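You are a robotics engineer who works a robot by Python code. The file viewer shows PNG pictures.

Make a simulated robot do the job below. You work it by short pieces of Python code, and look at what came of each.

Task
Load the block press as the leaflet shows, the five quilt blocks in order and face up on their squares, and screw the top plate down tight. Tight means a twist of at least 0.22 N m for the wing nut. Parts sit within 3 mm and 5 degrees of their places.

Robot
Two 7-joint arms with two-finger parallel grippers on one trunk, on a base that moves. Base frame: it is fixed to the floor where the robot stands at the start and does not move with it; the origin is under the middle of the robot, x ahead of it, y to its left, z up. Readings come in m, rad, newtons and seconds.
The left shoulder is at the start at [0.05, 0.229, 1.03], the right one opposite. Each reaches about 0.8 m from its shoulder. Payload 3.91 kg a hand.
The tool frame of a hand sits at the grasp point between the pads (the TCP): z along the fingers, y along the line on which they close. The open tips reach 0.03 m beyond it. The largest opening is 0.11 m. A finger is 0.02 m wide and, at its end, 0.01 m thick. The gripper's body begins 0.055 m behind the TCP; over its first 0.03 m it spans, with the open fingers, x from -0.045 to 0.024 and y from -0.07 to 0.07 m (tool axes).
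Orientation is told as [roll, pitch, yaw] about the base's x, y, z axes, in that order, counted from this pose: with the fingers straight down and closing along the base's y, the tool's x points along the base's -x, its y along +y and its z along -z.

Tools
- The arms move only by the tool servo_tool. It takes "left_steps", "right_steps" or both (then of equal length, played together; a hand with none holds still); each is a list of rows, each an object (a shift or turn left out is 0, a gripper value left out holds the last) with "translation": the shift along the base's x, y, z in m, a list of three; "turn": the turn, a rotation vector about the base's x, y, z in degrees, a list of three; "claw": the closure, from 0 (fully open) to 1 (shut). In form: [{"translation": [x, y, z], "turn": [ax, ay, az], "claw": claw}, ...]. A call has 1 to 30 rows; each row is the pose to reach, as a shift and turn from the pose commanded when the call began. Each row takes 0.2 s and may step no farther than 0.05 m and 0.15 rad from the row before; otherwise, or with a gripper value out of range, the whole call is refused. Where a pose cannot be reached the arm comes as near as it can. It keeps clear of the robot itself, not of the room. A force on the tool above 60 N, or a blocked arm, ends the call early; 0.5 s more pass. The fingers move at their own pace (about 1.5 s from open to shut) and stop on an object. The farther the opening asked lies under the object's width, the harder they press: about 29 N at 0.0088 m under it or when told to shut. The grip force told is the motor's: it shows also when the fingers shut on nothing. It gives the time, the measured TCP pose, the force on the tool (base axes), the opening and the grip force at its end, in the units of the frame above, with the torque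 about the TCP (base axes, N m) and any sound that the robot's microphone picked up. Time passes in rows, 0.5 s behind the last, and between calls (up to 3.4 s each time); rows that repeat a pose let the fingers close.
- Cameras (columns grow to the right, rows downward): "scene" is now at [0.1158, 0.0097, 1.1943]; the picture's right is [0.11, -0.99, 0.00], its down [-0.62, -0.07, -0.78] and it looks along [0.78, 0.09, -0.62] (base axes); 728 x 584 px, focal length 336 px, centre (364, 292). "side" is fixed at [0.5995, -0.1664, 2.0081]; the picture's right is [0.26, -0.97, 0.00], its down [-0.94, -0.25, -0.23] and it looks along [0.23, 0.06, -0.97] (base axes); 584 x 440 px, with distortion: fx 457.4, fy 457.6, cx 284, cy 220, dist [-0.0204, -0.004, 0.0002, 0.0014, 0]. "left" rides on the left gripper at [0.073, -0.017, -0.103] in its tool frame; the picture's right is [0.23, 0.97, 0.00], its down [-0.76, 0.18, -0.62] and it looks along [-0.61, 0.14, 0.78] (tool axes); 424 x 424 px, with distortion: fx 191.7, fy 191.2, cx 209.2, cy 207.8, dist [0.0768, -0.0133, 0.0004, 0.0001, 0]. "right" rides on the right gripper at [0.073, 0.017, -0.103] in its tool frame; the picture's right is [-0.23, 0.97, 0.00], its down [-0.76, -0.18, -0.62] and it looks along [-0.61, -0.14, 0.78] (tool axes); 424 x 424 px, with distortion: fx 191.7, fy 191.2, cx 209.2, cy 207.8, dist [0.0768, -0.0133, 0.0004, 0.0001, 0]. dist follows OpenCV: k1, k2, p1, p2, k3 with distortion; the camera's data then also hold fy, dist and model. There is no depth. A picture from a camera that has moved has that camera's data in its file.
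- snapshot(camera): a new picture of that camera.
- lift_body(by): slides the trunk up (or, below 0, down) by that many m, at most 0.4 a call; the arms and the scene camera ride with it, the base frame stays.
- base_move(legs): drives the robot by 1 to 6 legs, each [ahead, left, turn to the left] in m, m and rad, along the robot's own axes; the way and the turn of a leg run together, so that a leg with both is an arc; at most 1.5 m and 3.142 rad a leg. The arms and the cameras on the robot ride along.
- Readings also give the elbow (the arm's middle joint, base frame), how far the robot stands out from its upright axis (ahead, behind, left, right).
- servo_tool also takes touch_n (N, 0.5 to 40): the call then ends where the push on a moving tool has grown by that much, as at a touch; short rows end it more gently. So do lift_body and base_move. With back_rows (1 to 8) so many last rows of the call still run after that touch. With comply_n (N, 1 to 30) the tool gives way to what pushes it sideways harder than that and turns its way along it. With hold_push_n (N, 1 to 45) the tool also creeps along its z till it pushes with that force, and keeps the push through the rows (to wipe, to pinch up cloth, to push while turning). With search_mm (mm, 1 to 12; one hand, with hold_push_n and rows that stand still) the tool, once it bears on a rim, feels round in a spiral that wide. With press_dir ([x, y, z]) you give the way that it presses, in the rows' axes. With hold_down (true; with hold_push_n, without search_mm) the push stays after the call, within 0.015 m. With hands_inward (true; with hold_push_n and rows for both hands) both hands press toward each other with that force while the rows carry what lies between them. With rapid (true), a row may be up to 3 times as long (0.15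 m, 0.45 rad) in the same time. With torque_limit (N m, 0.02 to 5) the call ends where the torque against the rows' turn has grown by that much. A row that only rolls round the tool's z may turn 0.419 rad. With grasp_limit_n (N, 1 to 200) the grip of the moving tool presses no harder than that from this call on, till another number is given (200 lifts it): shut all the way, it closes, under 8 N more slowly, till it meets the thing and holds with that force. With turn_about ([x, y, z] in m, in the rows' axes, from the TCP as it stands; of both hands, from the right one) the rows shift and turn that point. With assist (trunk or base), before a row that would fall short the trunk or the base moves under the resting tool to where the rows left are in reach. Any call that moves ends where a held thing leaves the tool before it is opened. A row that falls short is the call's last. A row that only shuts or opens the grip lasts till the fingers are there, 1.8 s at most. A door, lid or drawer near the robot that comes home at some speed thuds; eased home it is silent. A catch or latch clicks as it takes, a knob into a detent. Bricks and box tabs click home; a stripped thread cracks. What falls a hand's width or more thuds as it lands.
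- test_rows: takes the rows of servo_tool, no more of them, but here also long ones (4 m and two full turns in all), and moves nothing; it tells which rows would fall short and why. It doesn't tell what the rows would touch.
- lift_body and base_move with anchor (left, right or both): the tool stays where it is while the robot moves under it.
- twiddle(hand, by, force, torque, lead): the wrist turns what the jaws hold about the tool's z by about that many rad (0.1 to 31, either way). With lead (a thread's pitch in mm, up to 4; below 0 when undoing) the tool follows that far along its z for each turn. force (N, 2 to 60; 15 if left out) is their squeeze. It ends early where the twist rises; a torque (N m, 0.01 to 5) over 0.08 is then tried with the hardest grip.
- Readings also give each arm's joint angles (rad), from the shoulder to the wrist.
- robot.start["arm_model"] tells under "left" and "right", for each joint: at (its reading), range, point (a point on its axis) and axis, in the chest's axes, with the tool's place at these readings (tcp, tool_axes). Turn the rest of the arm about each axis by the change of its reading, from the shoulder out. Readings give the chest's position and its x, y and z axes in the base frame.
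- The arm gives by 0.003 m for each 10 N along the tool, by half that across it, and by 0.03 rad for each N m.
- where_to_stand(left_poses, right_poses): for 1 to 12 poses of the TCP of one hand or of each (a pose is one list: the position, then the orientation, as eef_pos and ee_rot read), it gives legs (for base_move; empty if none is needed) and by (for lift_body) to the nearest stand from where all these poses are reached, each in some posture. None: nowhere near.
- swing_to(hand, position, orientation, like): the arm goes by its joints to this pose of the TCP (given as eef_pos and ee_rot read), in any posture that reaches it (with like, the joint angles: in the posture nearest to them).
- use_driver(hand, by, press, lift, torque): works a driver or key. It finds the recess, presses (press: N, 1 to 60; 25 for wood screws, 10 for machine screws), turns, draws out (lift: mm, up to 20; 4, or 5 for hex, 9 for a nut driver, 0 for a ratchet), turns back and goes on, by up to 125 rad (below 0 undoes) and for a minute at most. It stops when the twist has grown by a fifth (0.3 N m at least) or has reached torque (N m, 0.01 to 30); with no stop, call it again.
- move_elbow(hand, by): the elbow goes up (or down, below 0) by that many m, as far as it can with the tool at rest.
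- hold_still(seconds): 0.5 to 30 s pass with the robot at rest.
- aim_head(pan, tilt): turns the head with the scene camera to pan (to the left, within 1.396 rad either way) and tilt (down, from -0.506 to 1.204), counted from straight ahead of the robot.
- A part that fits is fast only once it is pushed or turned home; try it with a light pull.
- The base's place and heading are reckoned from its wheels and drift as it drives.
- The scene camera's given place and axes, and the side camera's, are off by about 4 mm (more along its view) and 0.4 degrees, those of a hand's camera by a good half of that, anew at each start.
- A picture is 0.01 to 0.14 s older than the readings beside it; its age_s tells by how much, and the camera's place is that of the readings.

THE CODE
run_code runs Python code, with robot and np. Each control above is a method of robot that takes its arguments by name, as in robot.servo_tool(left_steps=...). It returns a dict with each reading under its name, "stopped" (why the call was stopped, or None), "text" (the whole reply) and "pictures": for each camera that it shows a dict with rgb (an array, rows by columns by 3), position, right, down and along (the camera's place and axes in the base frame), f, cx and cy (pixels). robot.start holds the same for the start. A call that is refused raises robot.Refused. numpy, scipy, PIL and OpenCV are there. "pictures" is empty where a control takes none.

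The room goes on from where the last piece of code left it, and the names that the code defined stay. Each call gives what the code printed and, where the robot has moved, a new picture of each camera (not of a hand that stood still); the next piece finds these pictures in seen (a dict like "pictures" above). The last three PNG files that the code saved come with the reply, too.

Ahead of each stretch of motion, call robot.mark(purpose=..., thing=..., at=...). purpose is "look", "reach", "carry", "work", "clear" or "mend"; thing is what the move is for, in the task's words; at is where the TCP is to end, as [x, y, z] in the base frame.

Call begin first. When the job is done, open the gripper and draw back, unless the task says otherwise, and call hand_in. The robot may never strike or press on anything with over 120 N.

Request:
begin()

```text
The code runs in /workdir/runs/start0.
clock: 0.0
left_eef_pos: [0.3576, 0.2145, 1.0611]
left_ee_rot: [0.0, -0.002, 0.002]
left_wrist_force: [0.6, 0.4, -0.3]
left_wrist_torque: [0.01, -0.01, 0.03]
left_opening: 0.1102
left_grasp_force: 0.0
left_joint angles: [-0.367, 2.393, 0.829, 1.936, 2.374, -1.538, 0.845]
left_elbow: [0.1501, 0.4295, 1.2441]
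right_eef_pos: [0.4107, -0.0707, 1.0831]
right_ee_rot: [0.0, -0.001, 0.0]
right_wrist_force: [-0.5, 0.0, 0.1]
right_wrist_torque: [0.01, 0.0, 0.02]
right_opening: 0.1102
right_grasp_force: 0.1
right_joint angles: [1.93, 0.379, -1.25, 1.555, -1.21, 2.011, -1.827]
right_elbow: [0.3244, -0.3253, 1.1409]
trunk travel left (down, up): [-0.25, 0.253]
robot x, y, heading: [0.0016, -0.0007, -0.001]
stands out: [0.455, 0.295, 0.502, 0.394]
chest position: [-0.0002, 0.0, 1.0289]
chest axes: [[1.0, 0.0, 0.0], [0.0, 1.0, 0.0], [0.0, 0.0, 1.0]]
head pan, tilt: [0.112, 0.67]
at 0 s; pictures: scene, right, left, side
```

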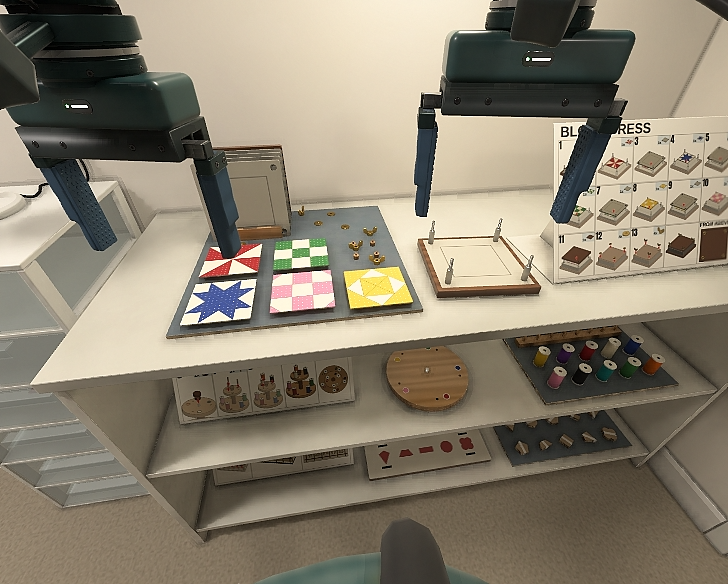

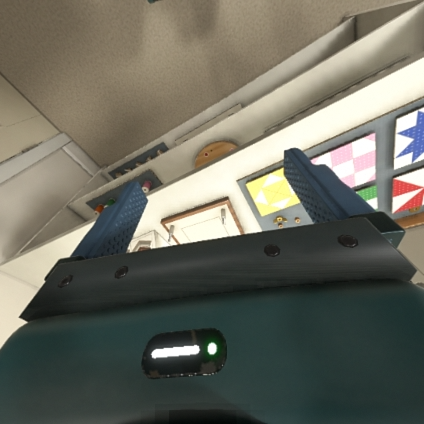

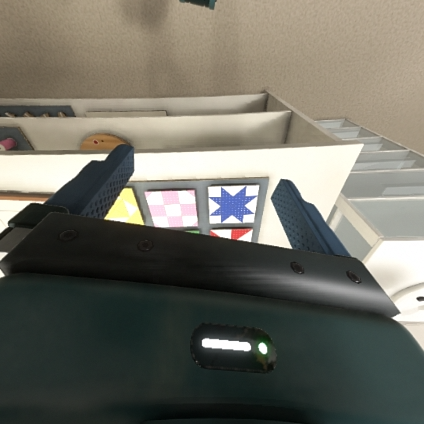

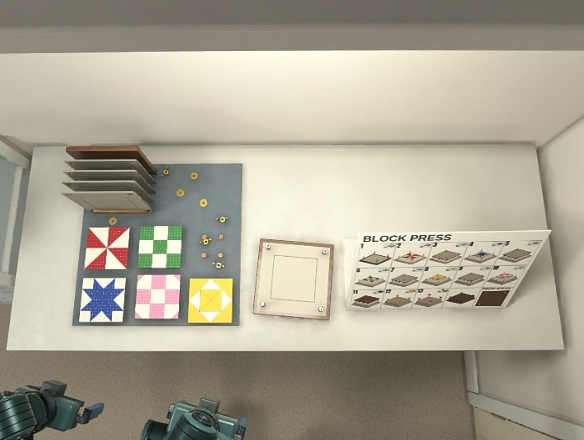

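```python
from PIL import Image
import json
print(robot.start.keys())
P=robot.start['pictures']
for k,v in P.items():
    print(k,{a:(b if a!='rgb' else b.shape) for a,b in v.items()})
print(robot.start['arm_model'])
def crop(pic,box,s,name):
    im=Image.fromarray(pic['rgb'] if isinstance(pic,dict) else pic).crop(box)
    im=im.resize((int(im.width*s),int(im.height*s)),Image.LANCZOS); im.save(name); return im
crop(P['scene'],(540,110,728,300),6,'a.png')
crop(P['side'],(335,220,560,320),6,'b.png')
crop(P['side'],(50,135,345,335),4.5,'c.png')
```

```text
dict_keys(['stopped', 'text', 'clock', 'left_eef_pos', 'left_ee_rot', 'left_wrist_force', 'left_wrist_torque', 'left_opening', 'left_grasp_force', 'left_joint angles', 'left_elbow', 'right_eef_pos', 'right_ee_rot', 'right_wrist_force', 'right_wrist_torque', 'right_opening', 'right_grasp_force', 'right_joint angles', 'right_elbow', 'trunk travel left (down, up)', 'robot x, y, heading', 'stands out', 'chest position', 'chest axes', 'head pan, tilt', 'pictures', 'arm_model'])
scene {'position': array([0.1158, 0.0097, 1.1943]), 'right': array([ 0.1118, -0.9937,  0.    ]), 'down': array([-0.6167, -0.0694, -0.7842]), 'along': array([ 0.7792,  0.0877, -0.6206]), 'f': 336.4, 'cx': 364.0, 'cy': 292.0, 'age_s': 0.038, 'rgb': (584, 728, 3)}
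right {'position': array([ 0.3369, -0.0541,  1.1851]), 'right': array([2.276e-01, 9.737e-01, 7.000e-04]), 'down': array([ 0.7619, -0.1785,  0.6227]), 'along': array([ 0.6065, -0.1412, -0.7824]), 'f': 191.7, 'cx': 209.2, 'cy': 207.8, 'fy': 191.2, 'dist': array([ 0.0768, -0.0133,  0.0004,  0.0001,  0.    ]), 'model': 'radial', 'age_s': 0.018, 'rgb': (424, 424, 3)}
left {'position': array([0.2857, 0.1978, 1.1627]), 'right': array([-2.282e-01,  9.736e-01, -9.000e-04]), 'down': array([0.7605, 0.1788, 0.6242]), 'along': array([ 0.6078,  0.1418, -0.7813]), 'f': 191.7, 'cx': 209.2, 'cy': 207.8, 'fy': 191.2, 'dist': array([ 0.0768, -0.0133,  0.0004,  0.0001,  0.    ]), 'model': 'radial', 'age_s': 0.044, 'rgb': (424, 424, 3)}
side {'position': array([ 0.5995, -0.1664,  2.0081]), 'right': array([ 0.2594, -0.9658,  0.    ]), 'down': array([-0.9389, -0.2522, -0.2342]), 'along': array([ 0.2261,  0.0608, -0.9722]), 'f': 457.4, 'cx': 284.0, 'cy': 220.0, 'fy': 457.6, 'dist': array([-0.0204, -0.004 ,  0.0002,  0.0014,  0.    ]), 'model': 'radial', 'age_s': 0.021, 'rgb': (440, 584, 3)}
{'left': {'at': [-0.36669, 2.3925, 0.82851, 1.93609, 2.37347, -1.53746, 0.84561], 'range': [[-1.15192, 2.96706], [-0.40143, 2.56563], [-2.56563, 2.56563], [0.03491, 2.51327], [-2.86234, 2.86234], [-2.00713, 2.00713], [-3.00197, 3.00197]], 'point': [[0.05, 0.1646, 0.0], [0.05, 0.229, 0.0], [0.0744, 0.2923, 0.0636], [0.1476, 0.4293, 0.2164], [0.222, 0.3665, 0.2276], [0.3574, 0.214, 0.2209], [0.3575, 0.214, 0.1659]], 'axis': [[0.0, -1.0, 0.0], [0.9335, 0.0, -0.3586], [-0.2626, -0.681, -0.6836], [0.5228, 0.495, -0.694], [-0.6637, 0.7473, 0.033], [-0.7477, -0.6641, -0.0005], [-0.0006, -0.0001, 1.0]], 'slides': [False, False, False, False, False, False, False], 'tcp': [0.3576, 0.214, 0.0309], 'tool_axes': [[-1.0,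 -0.001, -0.0006], [-0.001, 1.0, 0.0001], [0.0006, 0.0001, -1.0]]}, 'right': {'at': [1.93051, 0.37926, -1.24948, 1.55596, -1.20882, 2.00992, -1.82806], 'range': [[-1.15192, 2.96706], [-0.40143, 2.56563], [-2.56563, 2.56563], [0.03491, 2.51327], [-2.86234, 2.86234], [-2.00713, 2.00713], [-3.00197, 3.00197]], 'point': [[0.05, -0.1646, 0.0], [0.05, -0.229, 0.0], [0.1309, -0.2634, 0.0304], [0.3239, -0.3261, 0.1097], [0.3634, -0.2497, 0.1569], [0.4104, -0.071, 0.2434], [0.4104, -0.0711, 0.1884]], 'axis': [[0.0, -1.0, 0.0], [0.3519, 0.0, -0.936], [0.8695, -0.3702, 0.3269], [-0.4434, -0.2934, 0.847], [0.2306, 0.8758, 0.424], [-0.9671, 0.2545, 0.0001], [-0.0004, -0.0012, -1.0]], 'slides': [False, False, False, False, False, False, False], 'tcp': [0.4103, -0.0713, 0.0534], 'tool_axes': [[-1.0, 0.0, 0.0004], [0.0, 1.0, -0.0012], [-0.0004, -0.0012, -1.0]]}}
at 0 s; pictures: a.png, b.png, c.png
```

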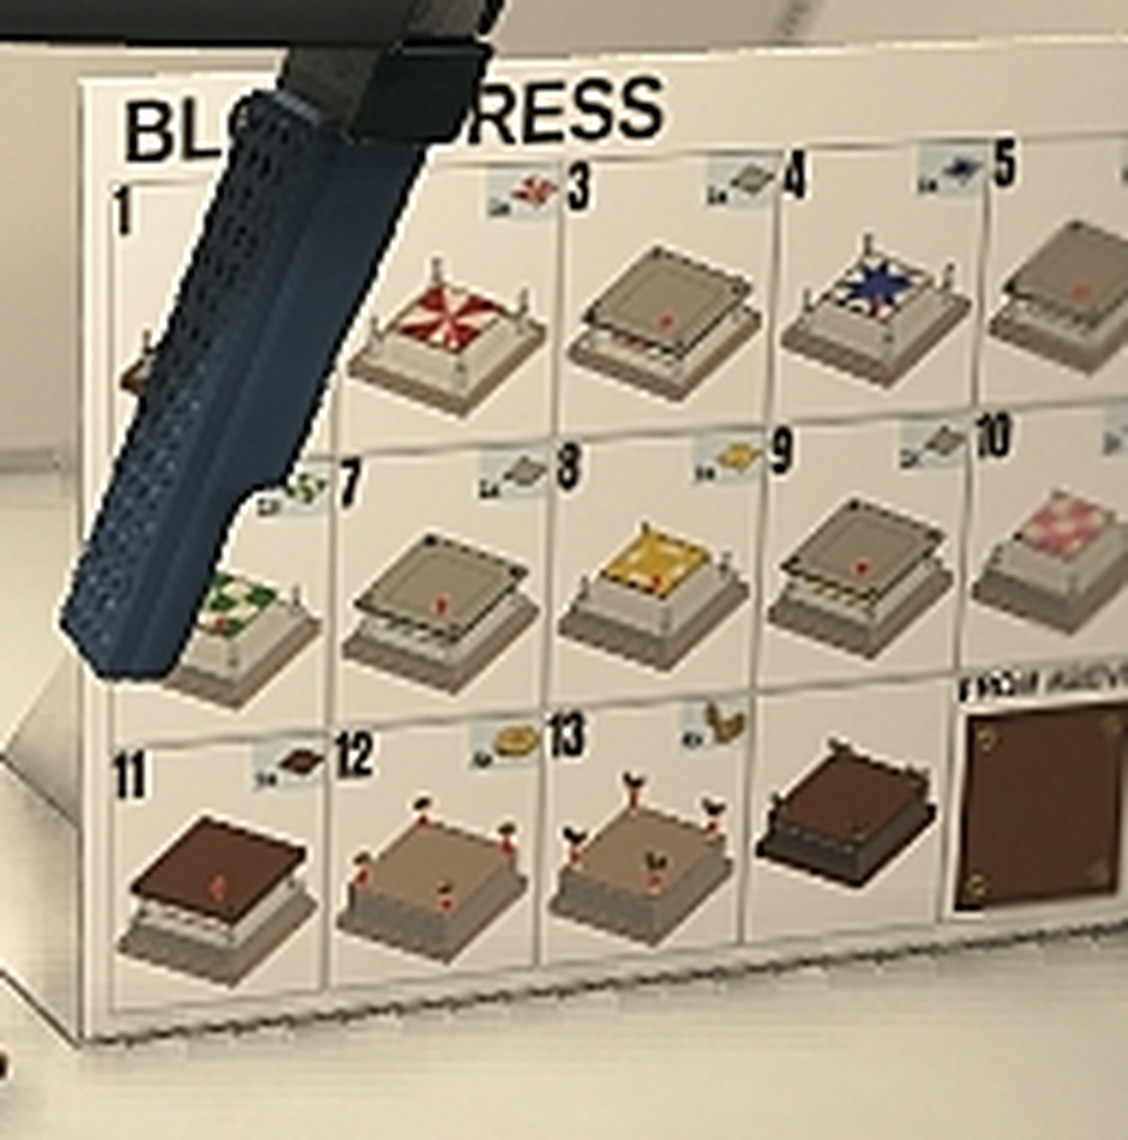

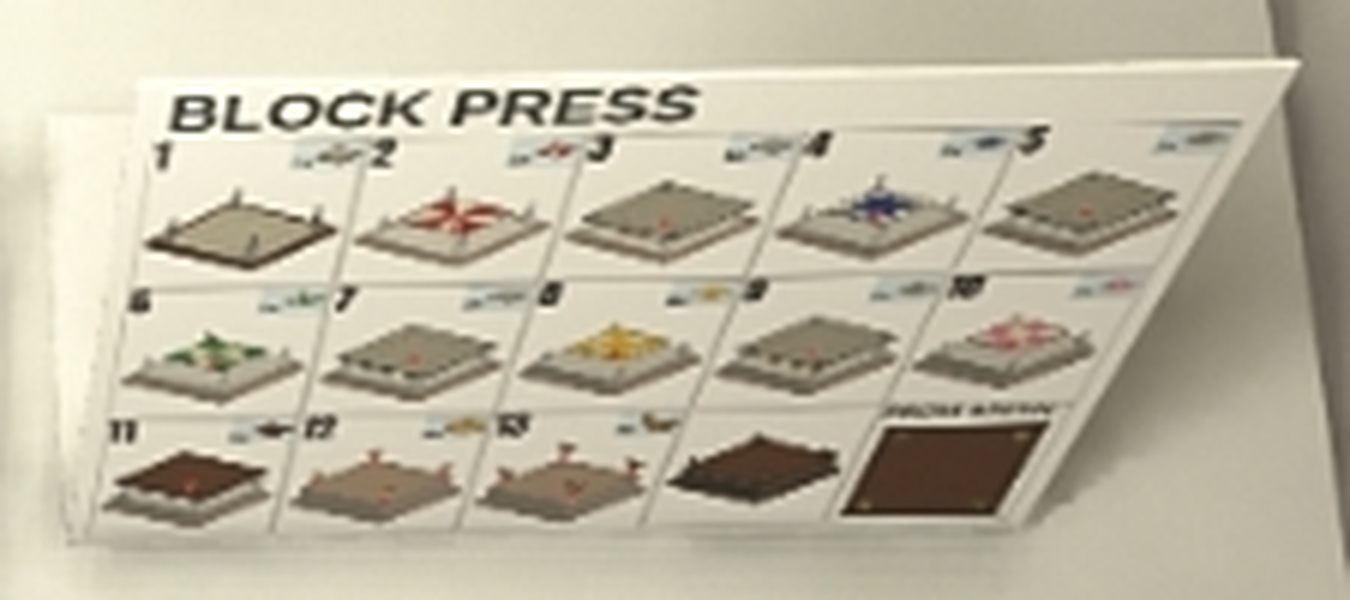

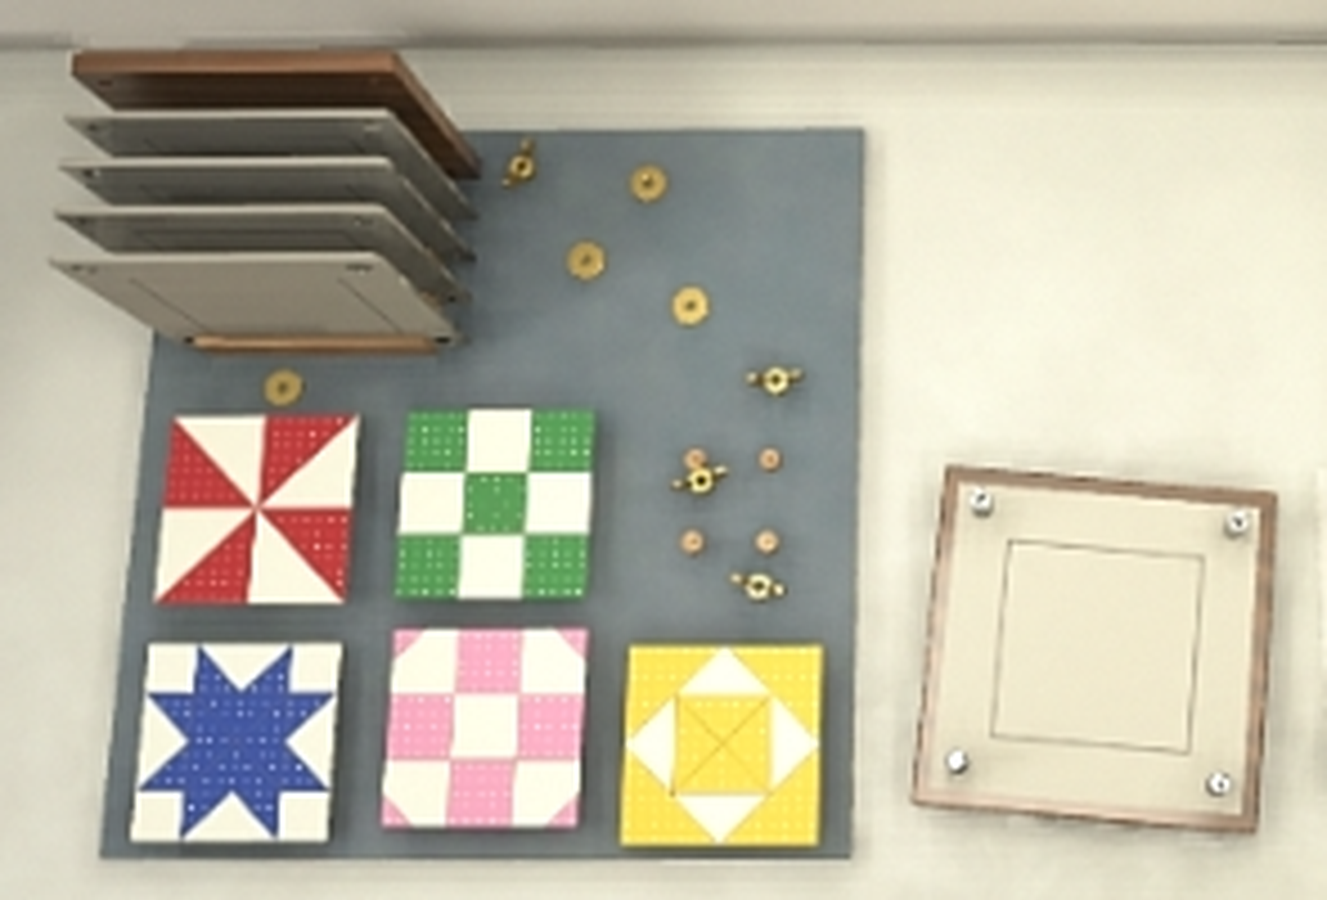

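```python
crop(P['scene'],(160,135,430,345),5,'a.png')
crop(P['scene'],(405,205,555,310),8,'b.png')
crop(P['scene'],(285,195,405,280),10,'c.png')
import time
```

```text
at 0 s; pictures: a.png, b.png, c.png
```

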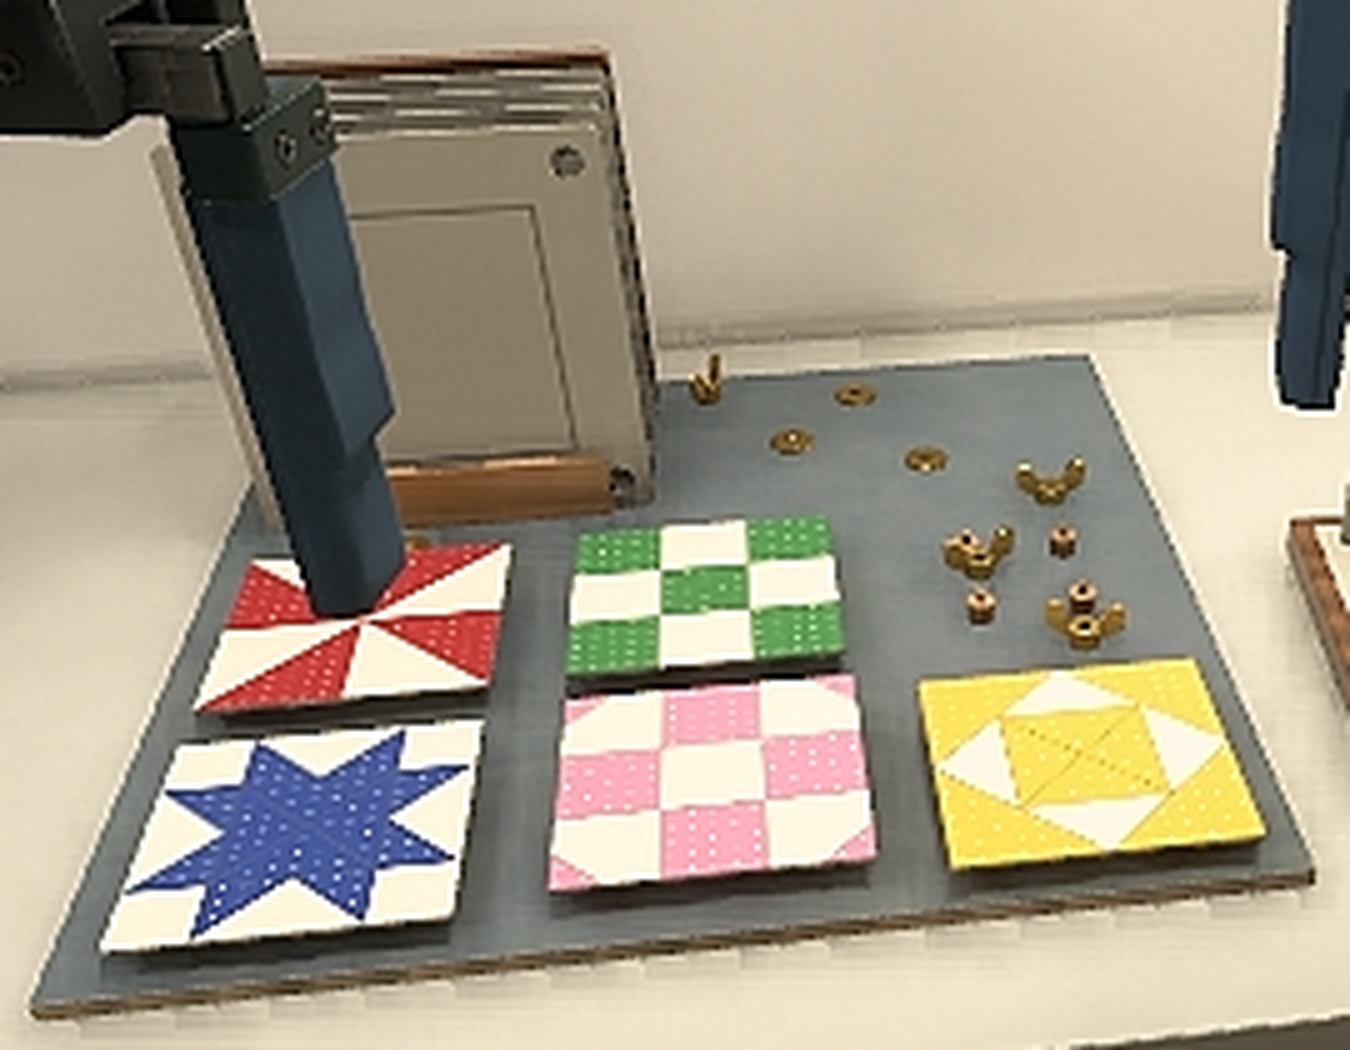

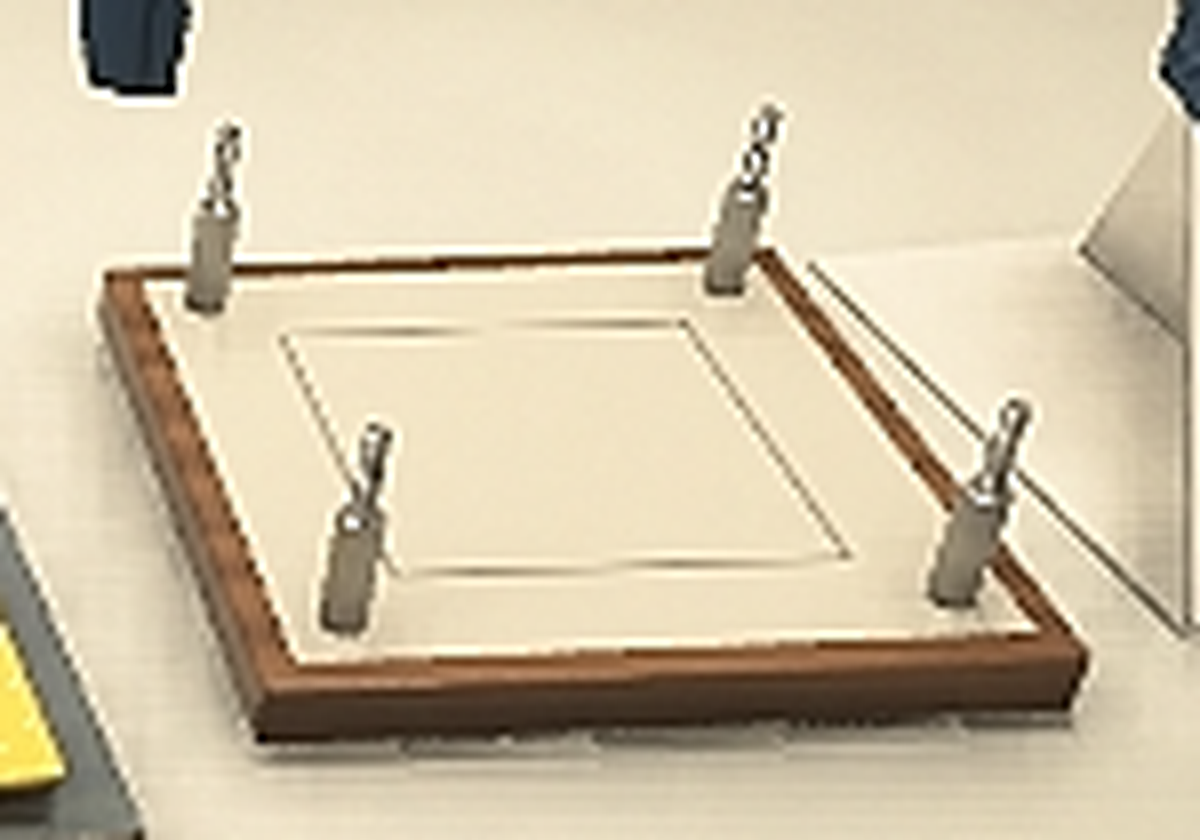

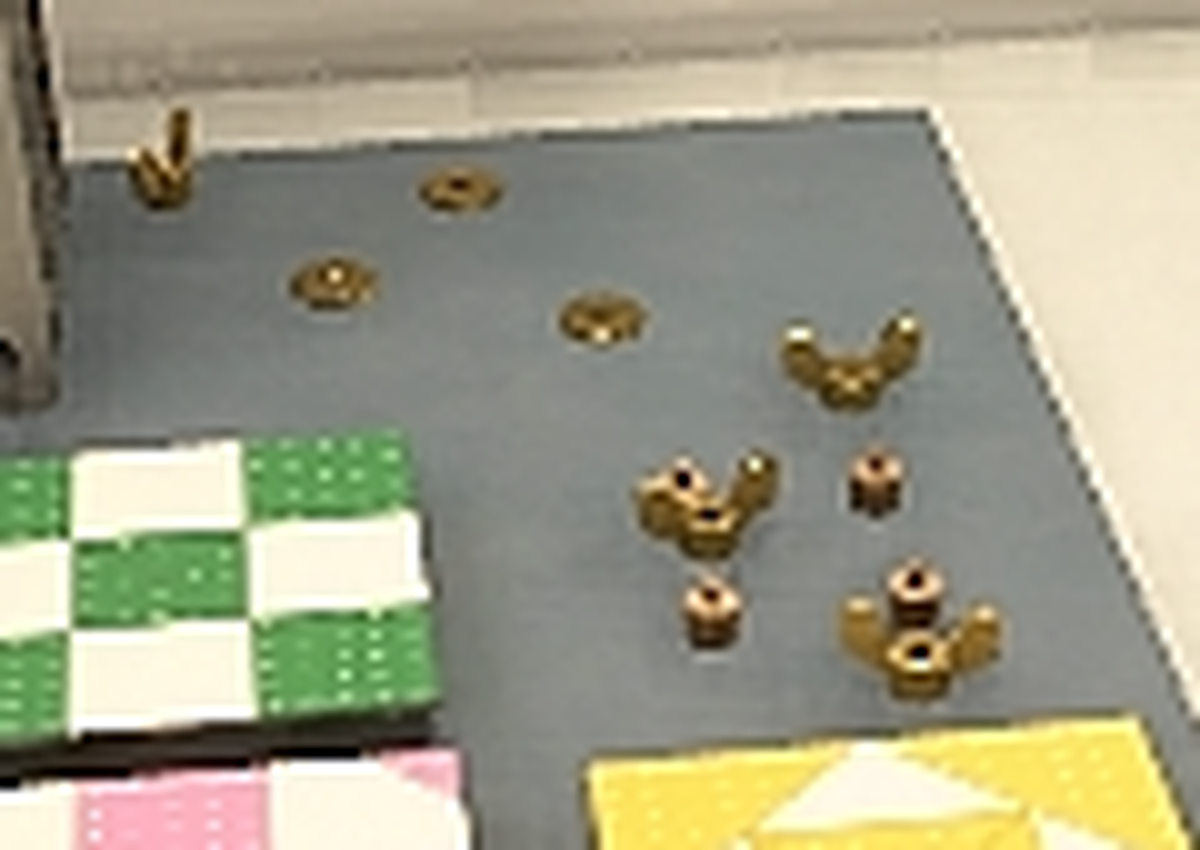

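```python
import cv2
from scipy.spatial.transform import Rotation as Rot
from scipy.optimize import least_squares
np.set_printoptions(precision=4,suppress=True,linewidth=160)
def KD(p):
    K=np.array([[p['f'],0,p['cx']],[0,p.get('fy',p['f']),p['cy']],[0,0,1.]])
    return K,np.array(p.get('dist',np.zeros(5)),float)
def CR(p):
    M=np.array([p['right'],p['down'],p['along']],float).T
    U,S,Vt=np.linalg.svd(M); return U@Vt
def ray(p,uv):
    K,D=KD(p)
    x=cv2.undistortPointsIter(np.array(uv,float).reshape(-1,1,2),K,D,None,None,(3,50,1e-10)).reshape(-1,2)
    d=np.c_[x,np.ones(len(x))]@CR(p).T
    d/=np.linalg.norm(d,axis=1)[:,None]
    return d[0] if np.ndim(uv)==1 else d
def proj(p,X):
    K,D=KD(p); X=np.array(X,float)
    c=(X.reshape(-1,3)-p['position'])@CR(p)
    uv=cv2.projectPoints(c.reshape(-1,1,3),np.zeros(3),np.zeros(3),K,D)[0].reshape(-1,2)
    return uv[0] if X.ndim==1 else uv
def onz(p,uv,z):
    d=ray(p,uv); o=p['position']
    if d.ndim==1: return o+d*(z-o[2])/d[2]
    return o+d*((z-o[2])/d[:,2])[:,None]
def tri(obs):
    A=np.zeros((3,3));b=np.zeros(3)
    for p,uv in obs:
        d=ray(p,uv);M=np.eye(3)-np.outer(d,d);A+=M;b+=M@p['position']
    X=np.linalg.solve(A,b)
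    return X,[np.round(proj(p,X)-uv,1) for p,uv in obs]
def un(box0,s,xy): return np.array(box0[:2])+np.array(xy)/s-0.5
S=lambda x,y: un((50,135),4.5,(x,y))
A=lambda x,y: un((160,135),5,(x,y))
B=lambda x,y: un((405,205),8,(x,y))
C=lambda x,y: un((285,195),10,(x,y))
pts={
'mat_fr':(A(1313,873),S(851,857)),
'mat_br':(A(1089,356),S(863,129)),
'mat_fl':(A(30,1005),S(101,857)),
'yel_fl':(A(951,866),S(620,843)),'yel_fr':(A(1265,833),S(818,845)),'yel_br':(A(1194,659),S(823,645)),'yel_bl':(A(920,683),S(629,645)),
'pink_fl':(A(549,888),S(382,826)),'pink_fr':(A(877,856),S(578,827)),'pink_br':(A(853,675),S(587,629)),
'blue_fl':(A(101,950),S(131,840)),'blue_fr':(A(452,916),S(329,840)),'blue_br':(A(483,720),S(342,643)),'blue_bl':(A(178,746),S(149,644)),
'red_fl':(A(194,711),S(155,602)),'red_fr':(A(487,686),S(344,602)),'red_br':(A(512,542),S(359,415)),
'grn_fl':(A(566,674),S(395,597)),'grn_fr':(A(845,650),S(585,598)),'grn_br':(A(828,515),S(594,410)),'grn_bl':(A(580,534),S(408,410)),
'base_fl':(B(262,690),S(912,802)),'base_fr':(B(1088,650),S(1257,831)),'base_br':(B(772,249),S(1277,492)),'base_bl':(B(105,271),S(946,465)),
'sq_fl':(B(398,574),S(992,736)),'sq_fr':(B(850,556),S(1189,753)),'sq_br':(B(686,321),S(1203,556)),'sq_bl':(B(281,336),S(1009,540)),
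'post_fl':(B(378,430),S(955,762)),'post_fr':(B(1018,405),S(1218,783)),'post_br':(B(770,110),S(1238,520)),'post_bl':(B(230,128),S(980,497)),
'w1':(C(460,188),S(648,183)),'w2':(C(335,282),S(586,260)),'w3':(C(603,318),S(690,305)),
'n1':(C(163,178),S(520,166)),'n2':(C(850,376),S(776,380)),'n3':(C(708,517),S(701,481)),'n4':(C(918,652),S(759,586)),
'peg_br':(C(876,466),S(769,458)),'peg_fl':(C(712,596),S(692,541)),'peg_fr':(C(915,580),S(766,541)),
'b1_tr':(A(600,124),S(378,254)),'b1_hole':(A(567,161),S(360,267)),'top_tr':(A(608,50),S(394,55)),'b1_br':(A(652,500),S(462,343)),
'b1_tl':(A(152,152),S(51,262)),
}
T={}
for k,(a,b) in pts.items():
    X,e=tri([(P['scene'],a),(P['side'],b)]);T[k]=X;print(k,X,e)
```

```text
mat_fr [ 0.5819 -0.0463  0.7923] [array([1.6, 0.4]), array([-1. , -0.5])]
mat_br [1.0092 0.0703 0.796 ] [array([0.8, 0.2]), array([-0.8, -0.3])]
mat_fl [0.4658 0.3731 0.7955] [array([2.3, 0.1]), array([-1.4,  0.2])]
yel_fl [0.5546 0.0817 0.8071] [array([1.4, 0.3]), array([-1. , -0.3])]
yel_fr [ 0.5836 -0.0277  0.808 ] [array([1.6, 0.4]), array([-1. , -0.5])]
yel_br [0.6934 0.0015 0.8072] [array([1.2, 0.3]), array([-0.9, -0.4])]
yel_bl [0.6635 0.1106 0.8075] [array([1.1, 0.3]), array([-0.8, -0.2])]
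pink_fl [0.5272 0.2169 0.8077] [array([1.7, 0.3]), array([-1.2, -0.1])]
pink_fr [0.5567 0.108  0.8073] [array([1.6, 0.4]), array([-1.1, -0.3])]
pink_br [0.6659 0.1378 0.8075] [array([1.3, 0.3]), array([-1. , -0.2])]
blue_fl [0.4811 0.3536 0.8079] [array([1.8, 0.1]), array([-1.1,  0.1])]
blue_fr [0.5113 0.2449 0.8062] [array([2.2, 0.3]), array([-1.5, -0. ])]
blue_br [0.6199 0.2748 0.8071] [array([1.8, 0.3]), array([-1.3, -0.1])]
blue_bl [0.5893 0.3836 0.8084] [array([1.7, 0.2]), array([-1.2,  0.1])]
red_fl [0.6133 0.3899 0.8071] [array([1.8, 0.3]), array([-1.3,  0.1])]
red_fr [0.643  0.2819 0.8067] [array([1.7, 0.3]), array([-1.3, -0.1])]
red_br [0.7516 0.3104 0.8084] [array([1.5, 0.3]), array([-1.3, -0.1])]
grn_fl [0.6538 0.2532 0.8074] [array([1.5, 0.3]), array([-1.1, -0.1])]
grn_fr [0.6829 0.1445 0.8079] [array([1.3, 0.3]), array([-1. , -0.2])]
grn_br [0.7917 0.174  0.8086] [array([1.1, 0.3]), array([-1. , -0.2])]
grn_bl [0.7624 0.2826 0.8083] [array([1.3, 0.3]), array([-1.1, -0.1])]
base_fl [ 0.6208 -0.0733  0.8066] [array([1.3, 0.3]), array([-0.8, -0.5])]
base_fr [ 0.6567 -0.2682  0.8078] [array([1.3, 0.3]), array([-0.7, -0.6])]
base_br [ 0.8504 -0.2337  0.8068] [array([0.7, 0.1]), array([-0.5, -0.3])]
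base_bl [ 0.815  -0.0391  0.8068] [array([0.9, 0.2]), array([-0.8, -0.3])]
sq_fl [ 0.6686 -0.1082  0.8087] [array([1. , 0.3]), array([-0.7, -0.4])]
sq_fr [ 0.6889 -0.2202  0.8087] [array([1.1, 0.3]), array([-0.6, -0.5])]
sq_br [ 0.8017 -0.2003  0.8086] [array([0.8, 0.2]), array([-0.6, -0.4])]
sq_bl [ 0.7812 -0.0872  0.8082] [array([1. , 0.2]), array([-0.8, -0.4])]
post_fl [ 0.6468 -0.0938  0.863 ] [array([1.7, 0.4]), array([-1.1, -0.6])]
post_fr [ 0.6728 -0.2381  0.8642] [array([0.4, 0.1]), array([-0.2, -0.2])]
post_br [ 0.817  -0.2124  0.8662] [array([1. , 0.2]), array([-0.7, -0.4])]
post_bl [ 0.7922 -0.0676  0.8647] [array([1.5, 0.3]), array([-1.2, -0.5])]
w1 [0.9394 0.1897 0.799 ] [array([1.2, 0.3]), array([-1.1, -0.3])]
w2 [0.8819 0.2113 0.799 ] [array([1.2, 0.3]), array([-1.1, -0.2])]
w3 [0.8714 0.1406 0.7983] [array([1.1, 0.3]), array([-1. , -0.3])]
n1 [0.9281 0.2683 0.8032] [array([1. , 0.3]), array([-1. , -0.2])]
n2 [0.8391 0.0751 0.8033] [array([1.1, 0.3]), array([-1. , -0.3])]
n3 [0.7679 0.1002 0.8043] [array([1.2, 0.3]), array([-1. , -0.3])]
n4 [0.7169 0.0484 0.8047] [array([1.3, 0.3]), array([-1. , -0.3])]
peg_br [0.7916 0.0645 0.8062] [array([1.1, 0.3]), array([-0.9, -0.3])]
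peg_fl [0.7318 0.0943 0.8061] [array([1.3, 0.3]), array([-1. , -0.3])]
peg_fr [0.7433 0.0516 0.8062] [array([1.1, 0.3]), array([-0.9, -0.3])]
b1_tr [0.8153 0.2636 0.9747] [array([1.3, 0.4]), array([-1.1, -0.1])]
b1_hole [0.8087 0.2772 0.9608] [array([1.7, 0.5]), array([-1.5, -0.1])]
top_tr [0.9235 0.2935 0.9748] [array([1.3, 0.4]), array([-1.3, -0.2])]
b1_br [0.8119 0.266  0.8002] [array([0.6, 0.1]), array([-0.5, -0.1])]
b1_tl [0.7657 0.4331 0.9723] [array([2.2, 0.6]), array([-1.9,  0.1])]
at 0 s; pictures: none, as the robot has not moved
```

```python
def snap(cam,n=1):
    ims=[]
    for i in range(n):
        r=robot.snapshot(camera=cam)
        p=r['pictures'][cam]; ims.append(p['rgb'].astype(float))
    p=dict(p); p['rgb']=np.clip(np.mean(ims,0)+.5,0,255).astype(np.uint8); return p
P0={c:snap(c,6) for c in ['scene','side','left','right']}
crop(P0['scene'],(170,255,350,340),8,'a.png')
crop(P0['left'],(100,160,290,250),7,'b.png')
crop(P0['right'],(230,100,424,240),7,'c.png')
r=robot.snapshot(camera='side'); print(r.keys(), r.get('clock'))
```

```text
dict_keys(['stopped', 'text', 'taken', 'pictures']) None
at 0 s; pictures: a.png, b.png, c.png
```

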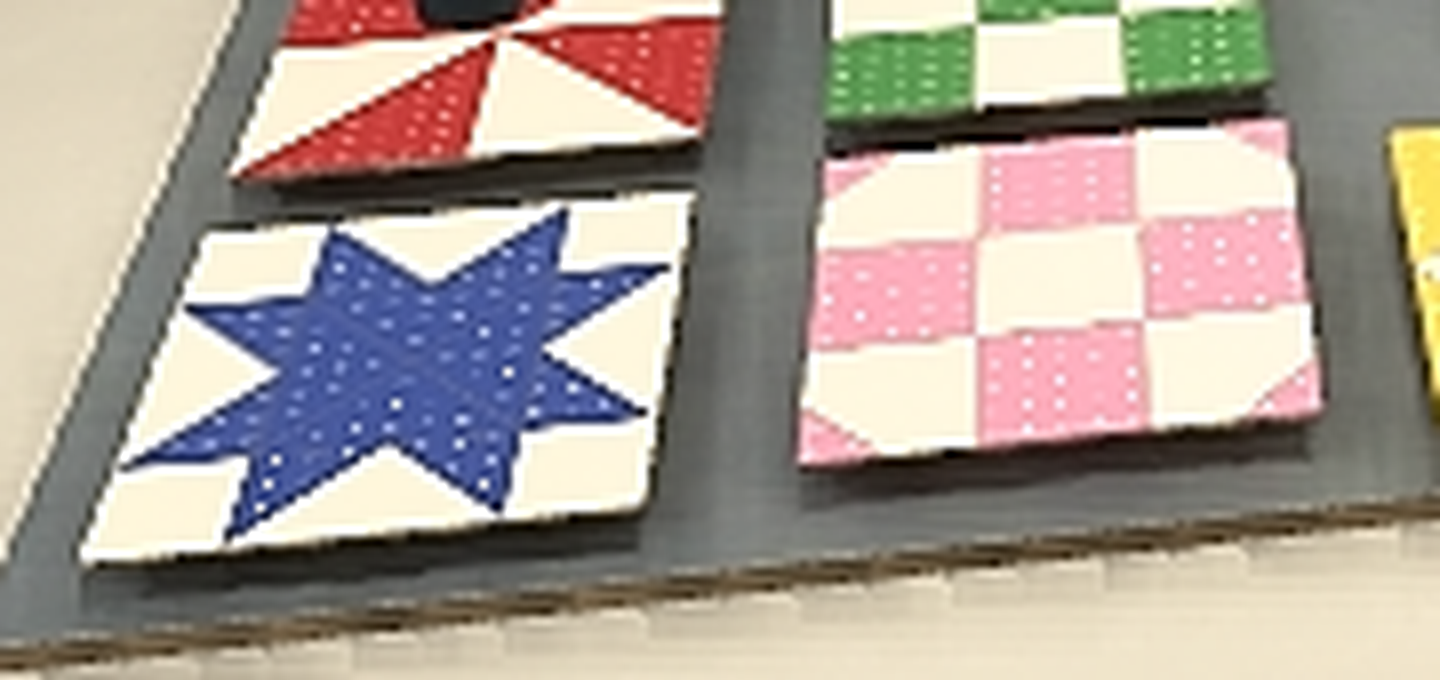

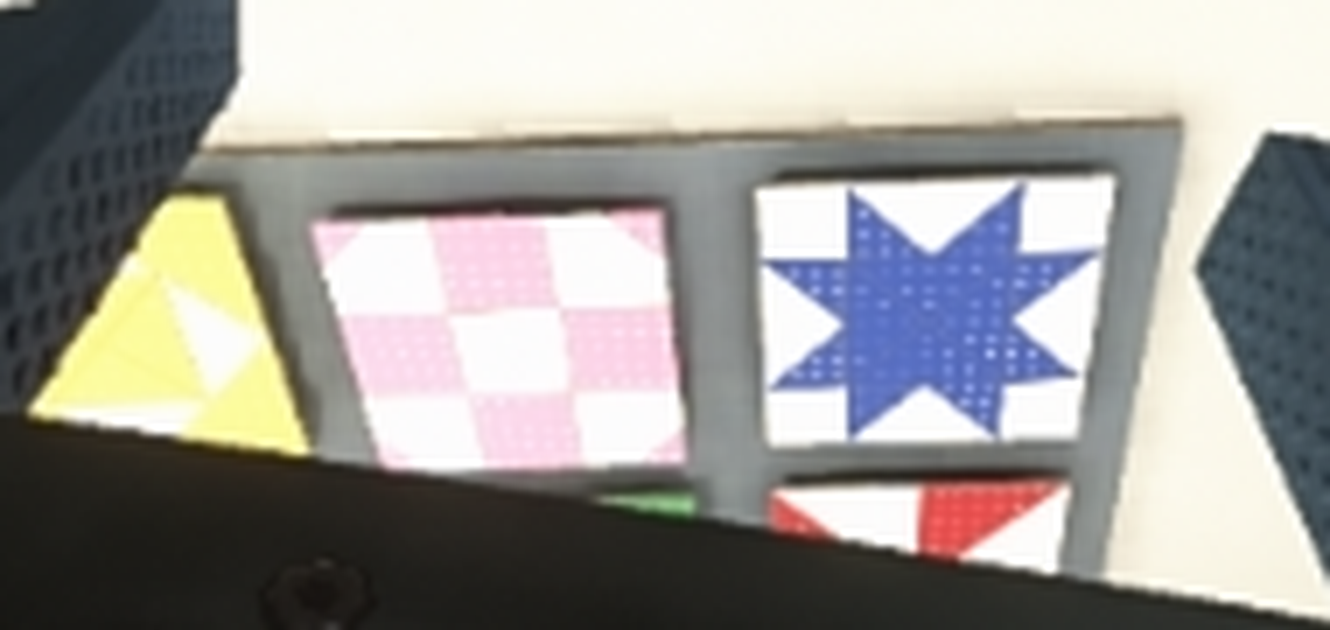

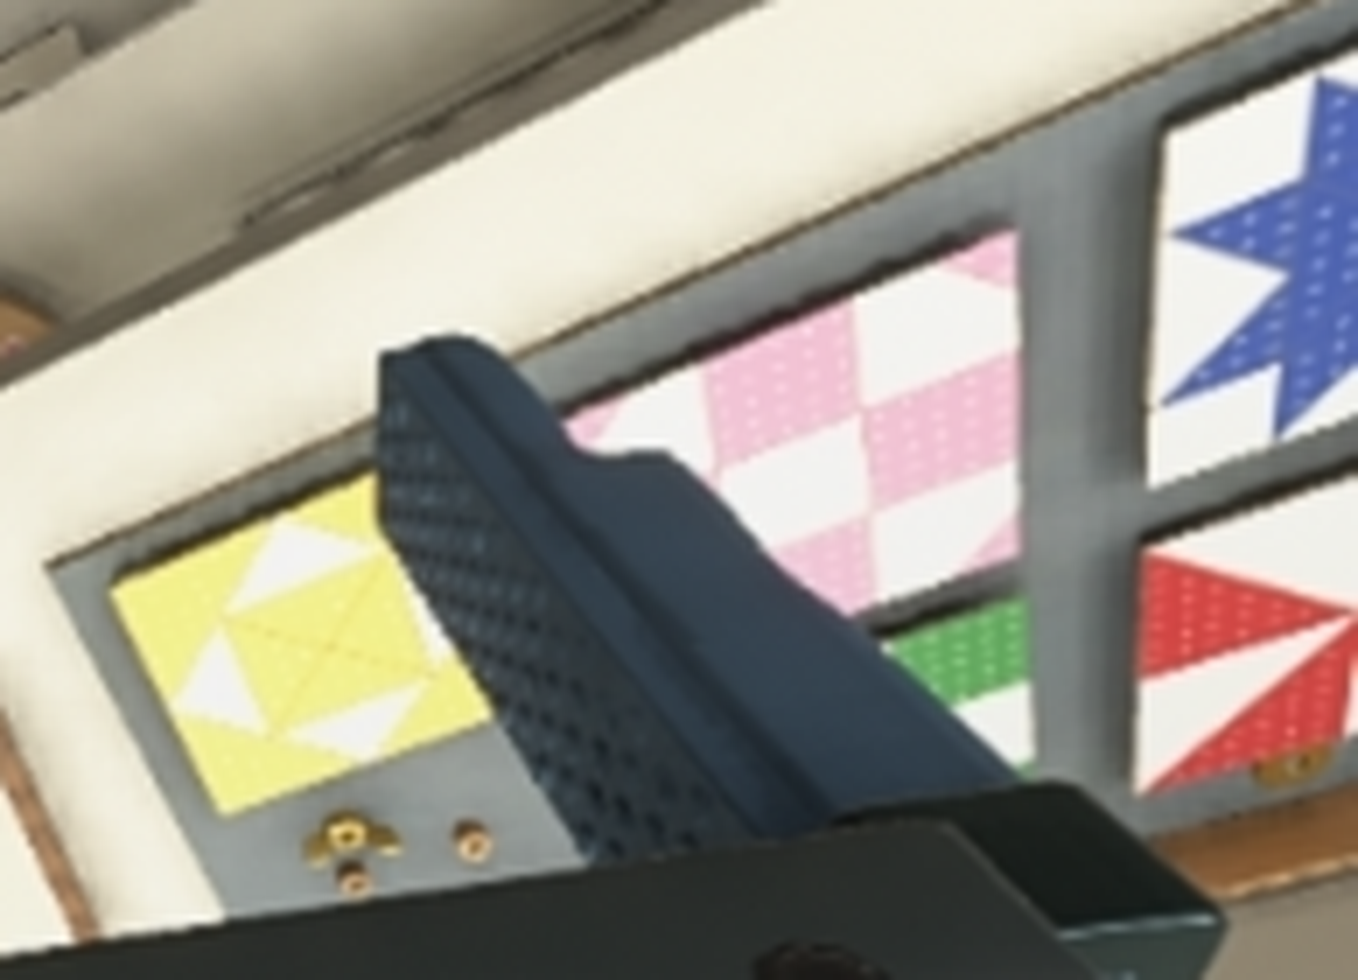

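```python
L_=lambda x,y: un((100,160),7,(x,y))
R_=lambda x,y: un((230,100),7,(x,y))
obs={k:[('scene',a),('side',b)] for k,(a,b) in pts.items()}
for k,xy in dict(blue_fr=(755,185),blue_fl=(1117,175),blue_bl=(1078,438),blue_br=(770,445),pink_fr=(311,222),pink_fl=(664,210),red_fr=(771,487),red_fl=(1068,482),mat_fl=(1183,122)).items(): obs[k].append(('left',L_(*xy)))
for k,xy in dict(yel_fr=(110,590),yel_br=(222,816),mat_fr=(45,568),pink_fl=(1017,230),blue_fr=(1168,130),blue_br=(1147,490),red_fr=(1143,547),red_br=(1138,798),grn_fl=(1027,597),n4=(346,833),peg_fr=(355,884),peg_fl=(474,847)).items(): obs[k].append(('right',R_(*xy)))
def adj(p,d):
    q=dict(p); M=CR(p)@Rot.from_rotvec(d[3:]).as_matrix()
    q['position']=p['position']+CR(p)@d[:3]; q['right'],q['down'],q['along']=M.T; return q
cams=['scene','side','left','right']; keys=list(obs)
sig={'scene':[.004,.004,.006]+[.007]*3,'side':[.004,.004,.006]+[.007]*3,'left':[.0022,.0022,.003]+[.004]*3,'right':[.0022,.0022,.003]+[.004]*3}
def res(x):
    cs={c:adj(P0[c],x[6*i:6*i+6]) for i,c in enumerate(cams)}
    X=x[24:].reshape(-1,3); r=[]
    for j,k in enumerate(keys):
        for c,uv in obs[k]: r+=list((proj(cs[c],X[j])-uv)/0.35)
    for i,c in enumerate(cams): r+=list(x[6*i:6*i+6]/sig[c])
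    return np.array(r)
x0=np.r_[np.zeros(24),np.concatenate([T[k] for k in keys])]
so=least_squares(res,x0,loss='soft_l1',x_scale=0.01)
CAL={c:so.x[6*i:6*i+6] for i,c in enumerate(cams)}; print(CAL, np.sqrt(np.mean(so.fun**2)))
T2=dict(zip(keys,so.x[24:].reshape(-1,3)))
d=T2['mat_fl']-T2['mat_fr']; th=np.arctan2(-d[0],d[1]); print('table yaw',np.degrees(th))
Rt=Rot.from_euler('z',th).as_matrix()
for k in keys: print(k,T2[k],T2[k]@Rt)
for b in ['yel','blue','grn','sq','base','post']:
    q=[T2[b+'_'+s] for s in ['fl','fr','br','bl']]; print(b,[round(np.linalg.norm(q[i]-q[(i+1)%4]),4) for i in range(4)])
```

```text
{'scene': array([ 0.0024,  0.0046,  0.0038, -0.0041, -0.001 ,  0.0016]), 'side': array([-0.0009, -0.0002, -0.0002, -0.0001, -0.0006,  0.0022]), 'left': array([ 0.0002,  0.0015, -0.002 , -0.0015,  0.0008,  0.0019]), 'right': array([ 0.0001, -0.0005,  0.0006, -0.0005, -0.0019, -0.0039])} 0.4518827331859607
table yaw 15.181158957593292
mat_fr [ 0.5808 -0.0458  0.7845] [ 0.5485 -0.1963  0.7845]
mat_br [1.0127 0.0712 0.7847] [ 0.996  -0.1965  0.7847]
mat_fl [0.4661 0.3767 0.7864] [0.5485 0.2415 0.7864]
yel_fl [0.5541 0.0826 0.7992] [ 0.5564 -0.0654  0.7992]
yel_fr [ 0.583  -0.027   0.8004] [ 0.5556 -0.1787  0.8004]
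yel_br [0.6935 0.0023 0.7986] [ 0.6699 -0.1794  0.7986]
yel_bl [0.664  0.1116 0.7986] [ 0.6701 -0.0662  0.7986]
pink_fl [0.5281 0.2192 0.7984] [0.567  0.0733 0.7984]
pink_fr [0.5569 0.1094 0.7991] [ 0.5661 -0.0402  0.7991]
pink_br [0.6665 0.1391 0.7986] [ 0.6797 -0.0403  0.7986]
blue_fl [0.4819 0.3573 0.7987] [0.5586 0.2186 0.7987]
blue_fr [0.511  0.2471 0.7984] [0.5579 0.1047 0.7984]
blue_br [0.6214 0.2774 0.7982] [0.6724 0.105  0.7982]
blue_bl [0.5909 0.3873 0.7992] [0.6717 0.219  0.7992]
red_fl [0.615  0.3934 0.7977] [0.6965 0.2187 0.7977]
red_fr [0.6442 0.2841 0.7974] [0.6961 0.1055 0.7974]
red_br [0.7537 0.3133 0.7993] [0.8094 0.105  0.7993]
grn_fl [0.655  0.2554 0.7984] [0.6991 0.075  0.7984]
grn_fr [0.6837 0.1458 0.7989] [ 0.698  -0.0383  0.7989]
grn_br [0.7936 0.1756 0.7988] [ 0.8119 -0.0384  0.7988]
grn_bl [0.7646 0.2851 0.7985] [0.8126 0.0749 0.7985]
base_fl [ 0.62   -0.0729  0.7986] [ 0.5793 -0.2327  0.7986]
base_fr [ 0.6556 -0.2682  0.7994] [ 0.5625 -0.4305  0.7994]
base_br [ 0.8512 -0.2345  0.7966] [ 0.7601 -0.4492  0.7966]
base_bl [ 0.8161 -0.0388  0.797 ] [ 0.7774 -0.2512  0.797 ]
sq_fl [ 0.668  -0.1081  0.8003] [ 0.6164 -0.2793  0.8003]
sq_fr [ 0.6882 -0.2203  0.8   ] [ 0.6065 -0.3929  0.8   ]
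sq_br [ 0.802  -0.2008  0.7989] [ 0.7215 -0.4038  0.7989]
sq_bl [ 0.7817 -0.0872  0.7987] [ 0.7316 -0.2888  0.7987]
post_fl [ 0.6461 -0.0933  0.855 ] [ 0.5991 -0.2592  0.855 ]
post_fr [ 0.672  -0.2389  0.8556] [ 0.586  -0.4065  0.8556]
post_br [ 0.8175 -0.213   0.8565] [ 0.7332 -0.4196  0.8565]
post_bl [ 0.7928 -0.0673  0.8555] [ 0.7476 -0.2725  0.8555]
w1 [0.9427 0.1915 0.7882] [ 0.9599 -0.062   0.7882]
w2 [0.8847 0.2132 0.7885] [ 0.9097 -0.0259  0.7885]
w3 [0.8738 0.142  0.788 ] [ 0.8805 -0.0918  0.788 ]
n1 [0.9317 0.2707 0.7924] [0.97   0.0173 0.7924]
n2 [0.8409 0.076  0.7932] [ 0.8314 -0.1468  0.7932]
n3 [0.7692 0.1013 0.7947] [ 0.7689 -0.1037  0.7947]
n4 [0.7173 0.0492 0.7952] [ 0.7052 -0.1404  0.7952]
peg_br [0.7929 0.0654 0.7965] [ 0.7824 -0.1445  0.7965]
peg_fl [0.7328 0.0953 0.7967] [ 0.7322 -0.0999  0.7967]
peg_fr [0.7441 0.0522 0.7965] [ 0.7318 -0.1445  0.7965]
b1_tr [0.8182 0.2657 0.9658] [0.8592 0.0422 0.9658]
b1_hole [0.8115 0.2794 0.952 ] [0.8563 0.0572 0.952 ]
top_tr [0.9274 0.2959 0.9654] [0.9725 0.0427 0.9654]
b1_br [0.8147 0.2681 0.7897] [0.8564 0.0454 0.7897]
b1_tl [0.7688 0.437  0.964 ] [0.8564 0.2204 0.964 ]
yel [np.float64(0.1133), np.float64(0.1144), np.float64(0.1132), np.float64(0.1137)]
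blue [np.float64(0.114), np.float64(0.1145), np.float64(0.114), np.float64(0.113)]
grn [np.float64(0.1133), np.float64(0.1139), np.float64(0.1133), np.float64(0.1135)]
sq [np.float64(0.1141), np.float64(0.1155), np.float64(0.1154), np.float64(0.1156)]
base [np.float64(0.1985), np.float64(0.1984), np.float64(0.1988), np.float64(0.199)]
post [np.float64(0.1479), np.float64(0.1478), np.float64(0.1478), np.float64(0.149)]
at 0 s; pictures: none, as the robot has not moved
```

```python
PS=adj(P0['scene'],CAL['scene']); PD=adj(P0['side'],CAL['side'])
crop(P0['side'],(0,0,584,440),2.4,'a.png')
crop(P0['scene'],(0,0,728,584),2,'b.png')
crop(P0['scene'],(400,0,660,240),5,'c.png')
```

```text
at 0 s; pictures: a.png, b.png, c.png
```

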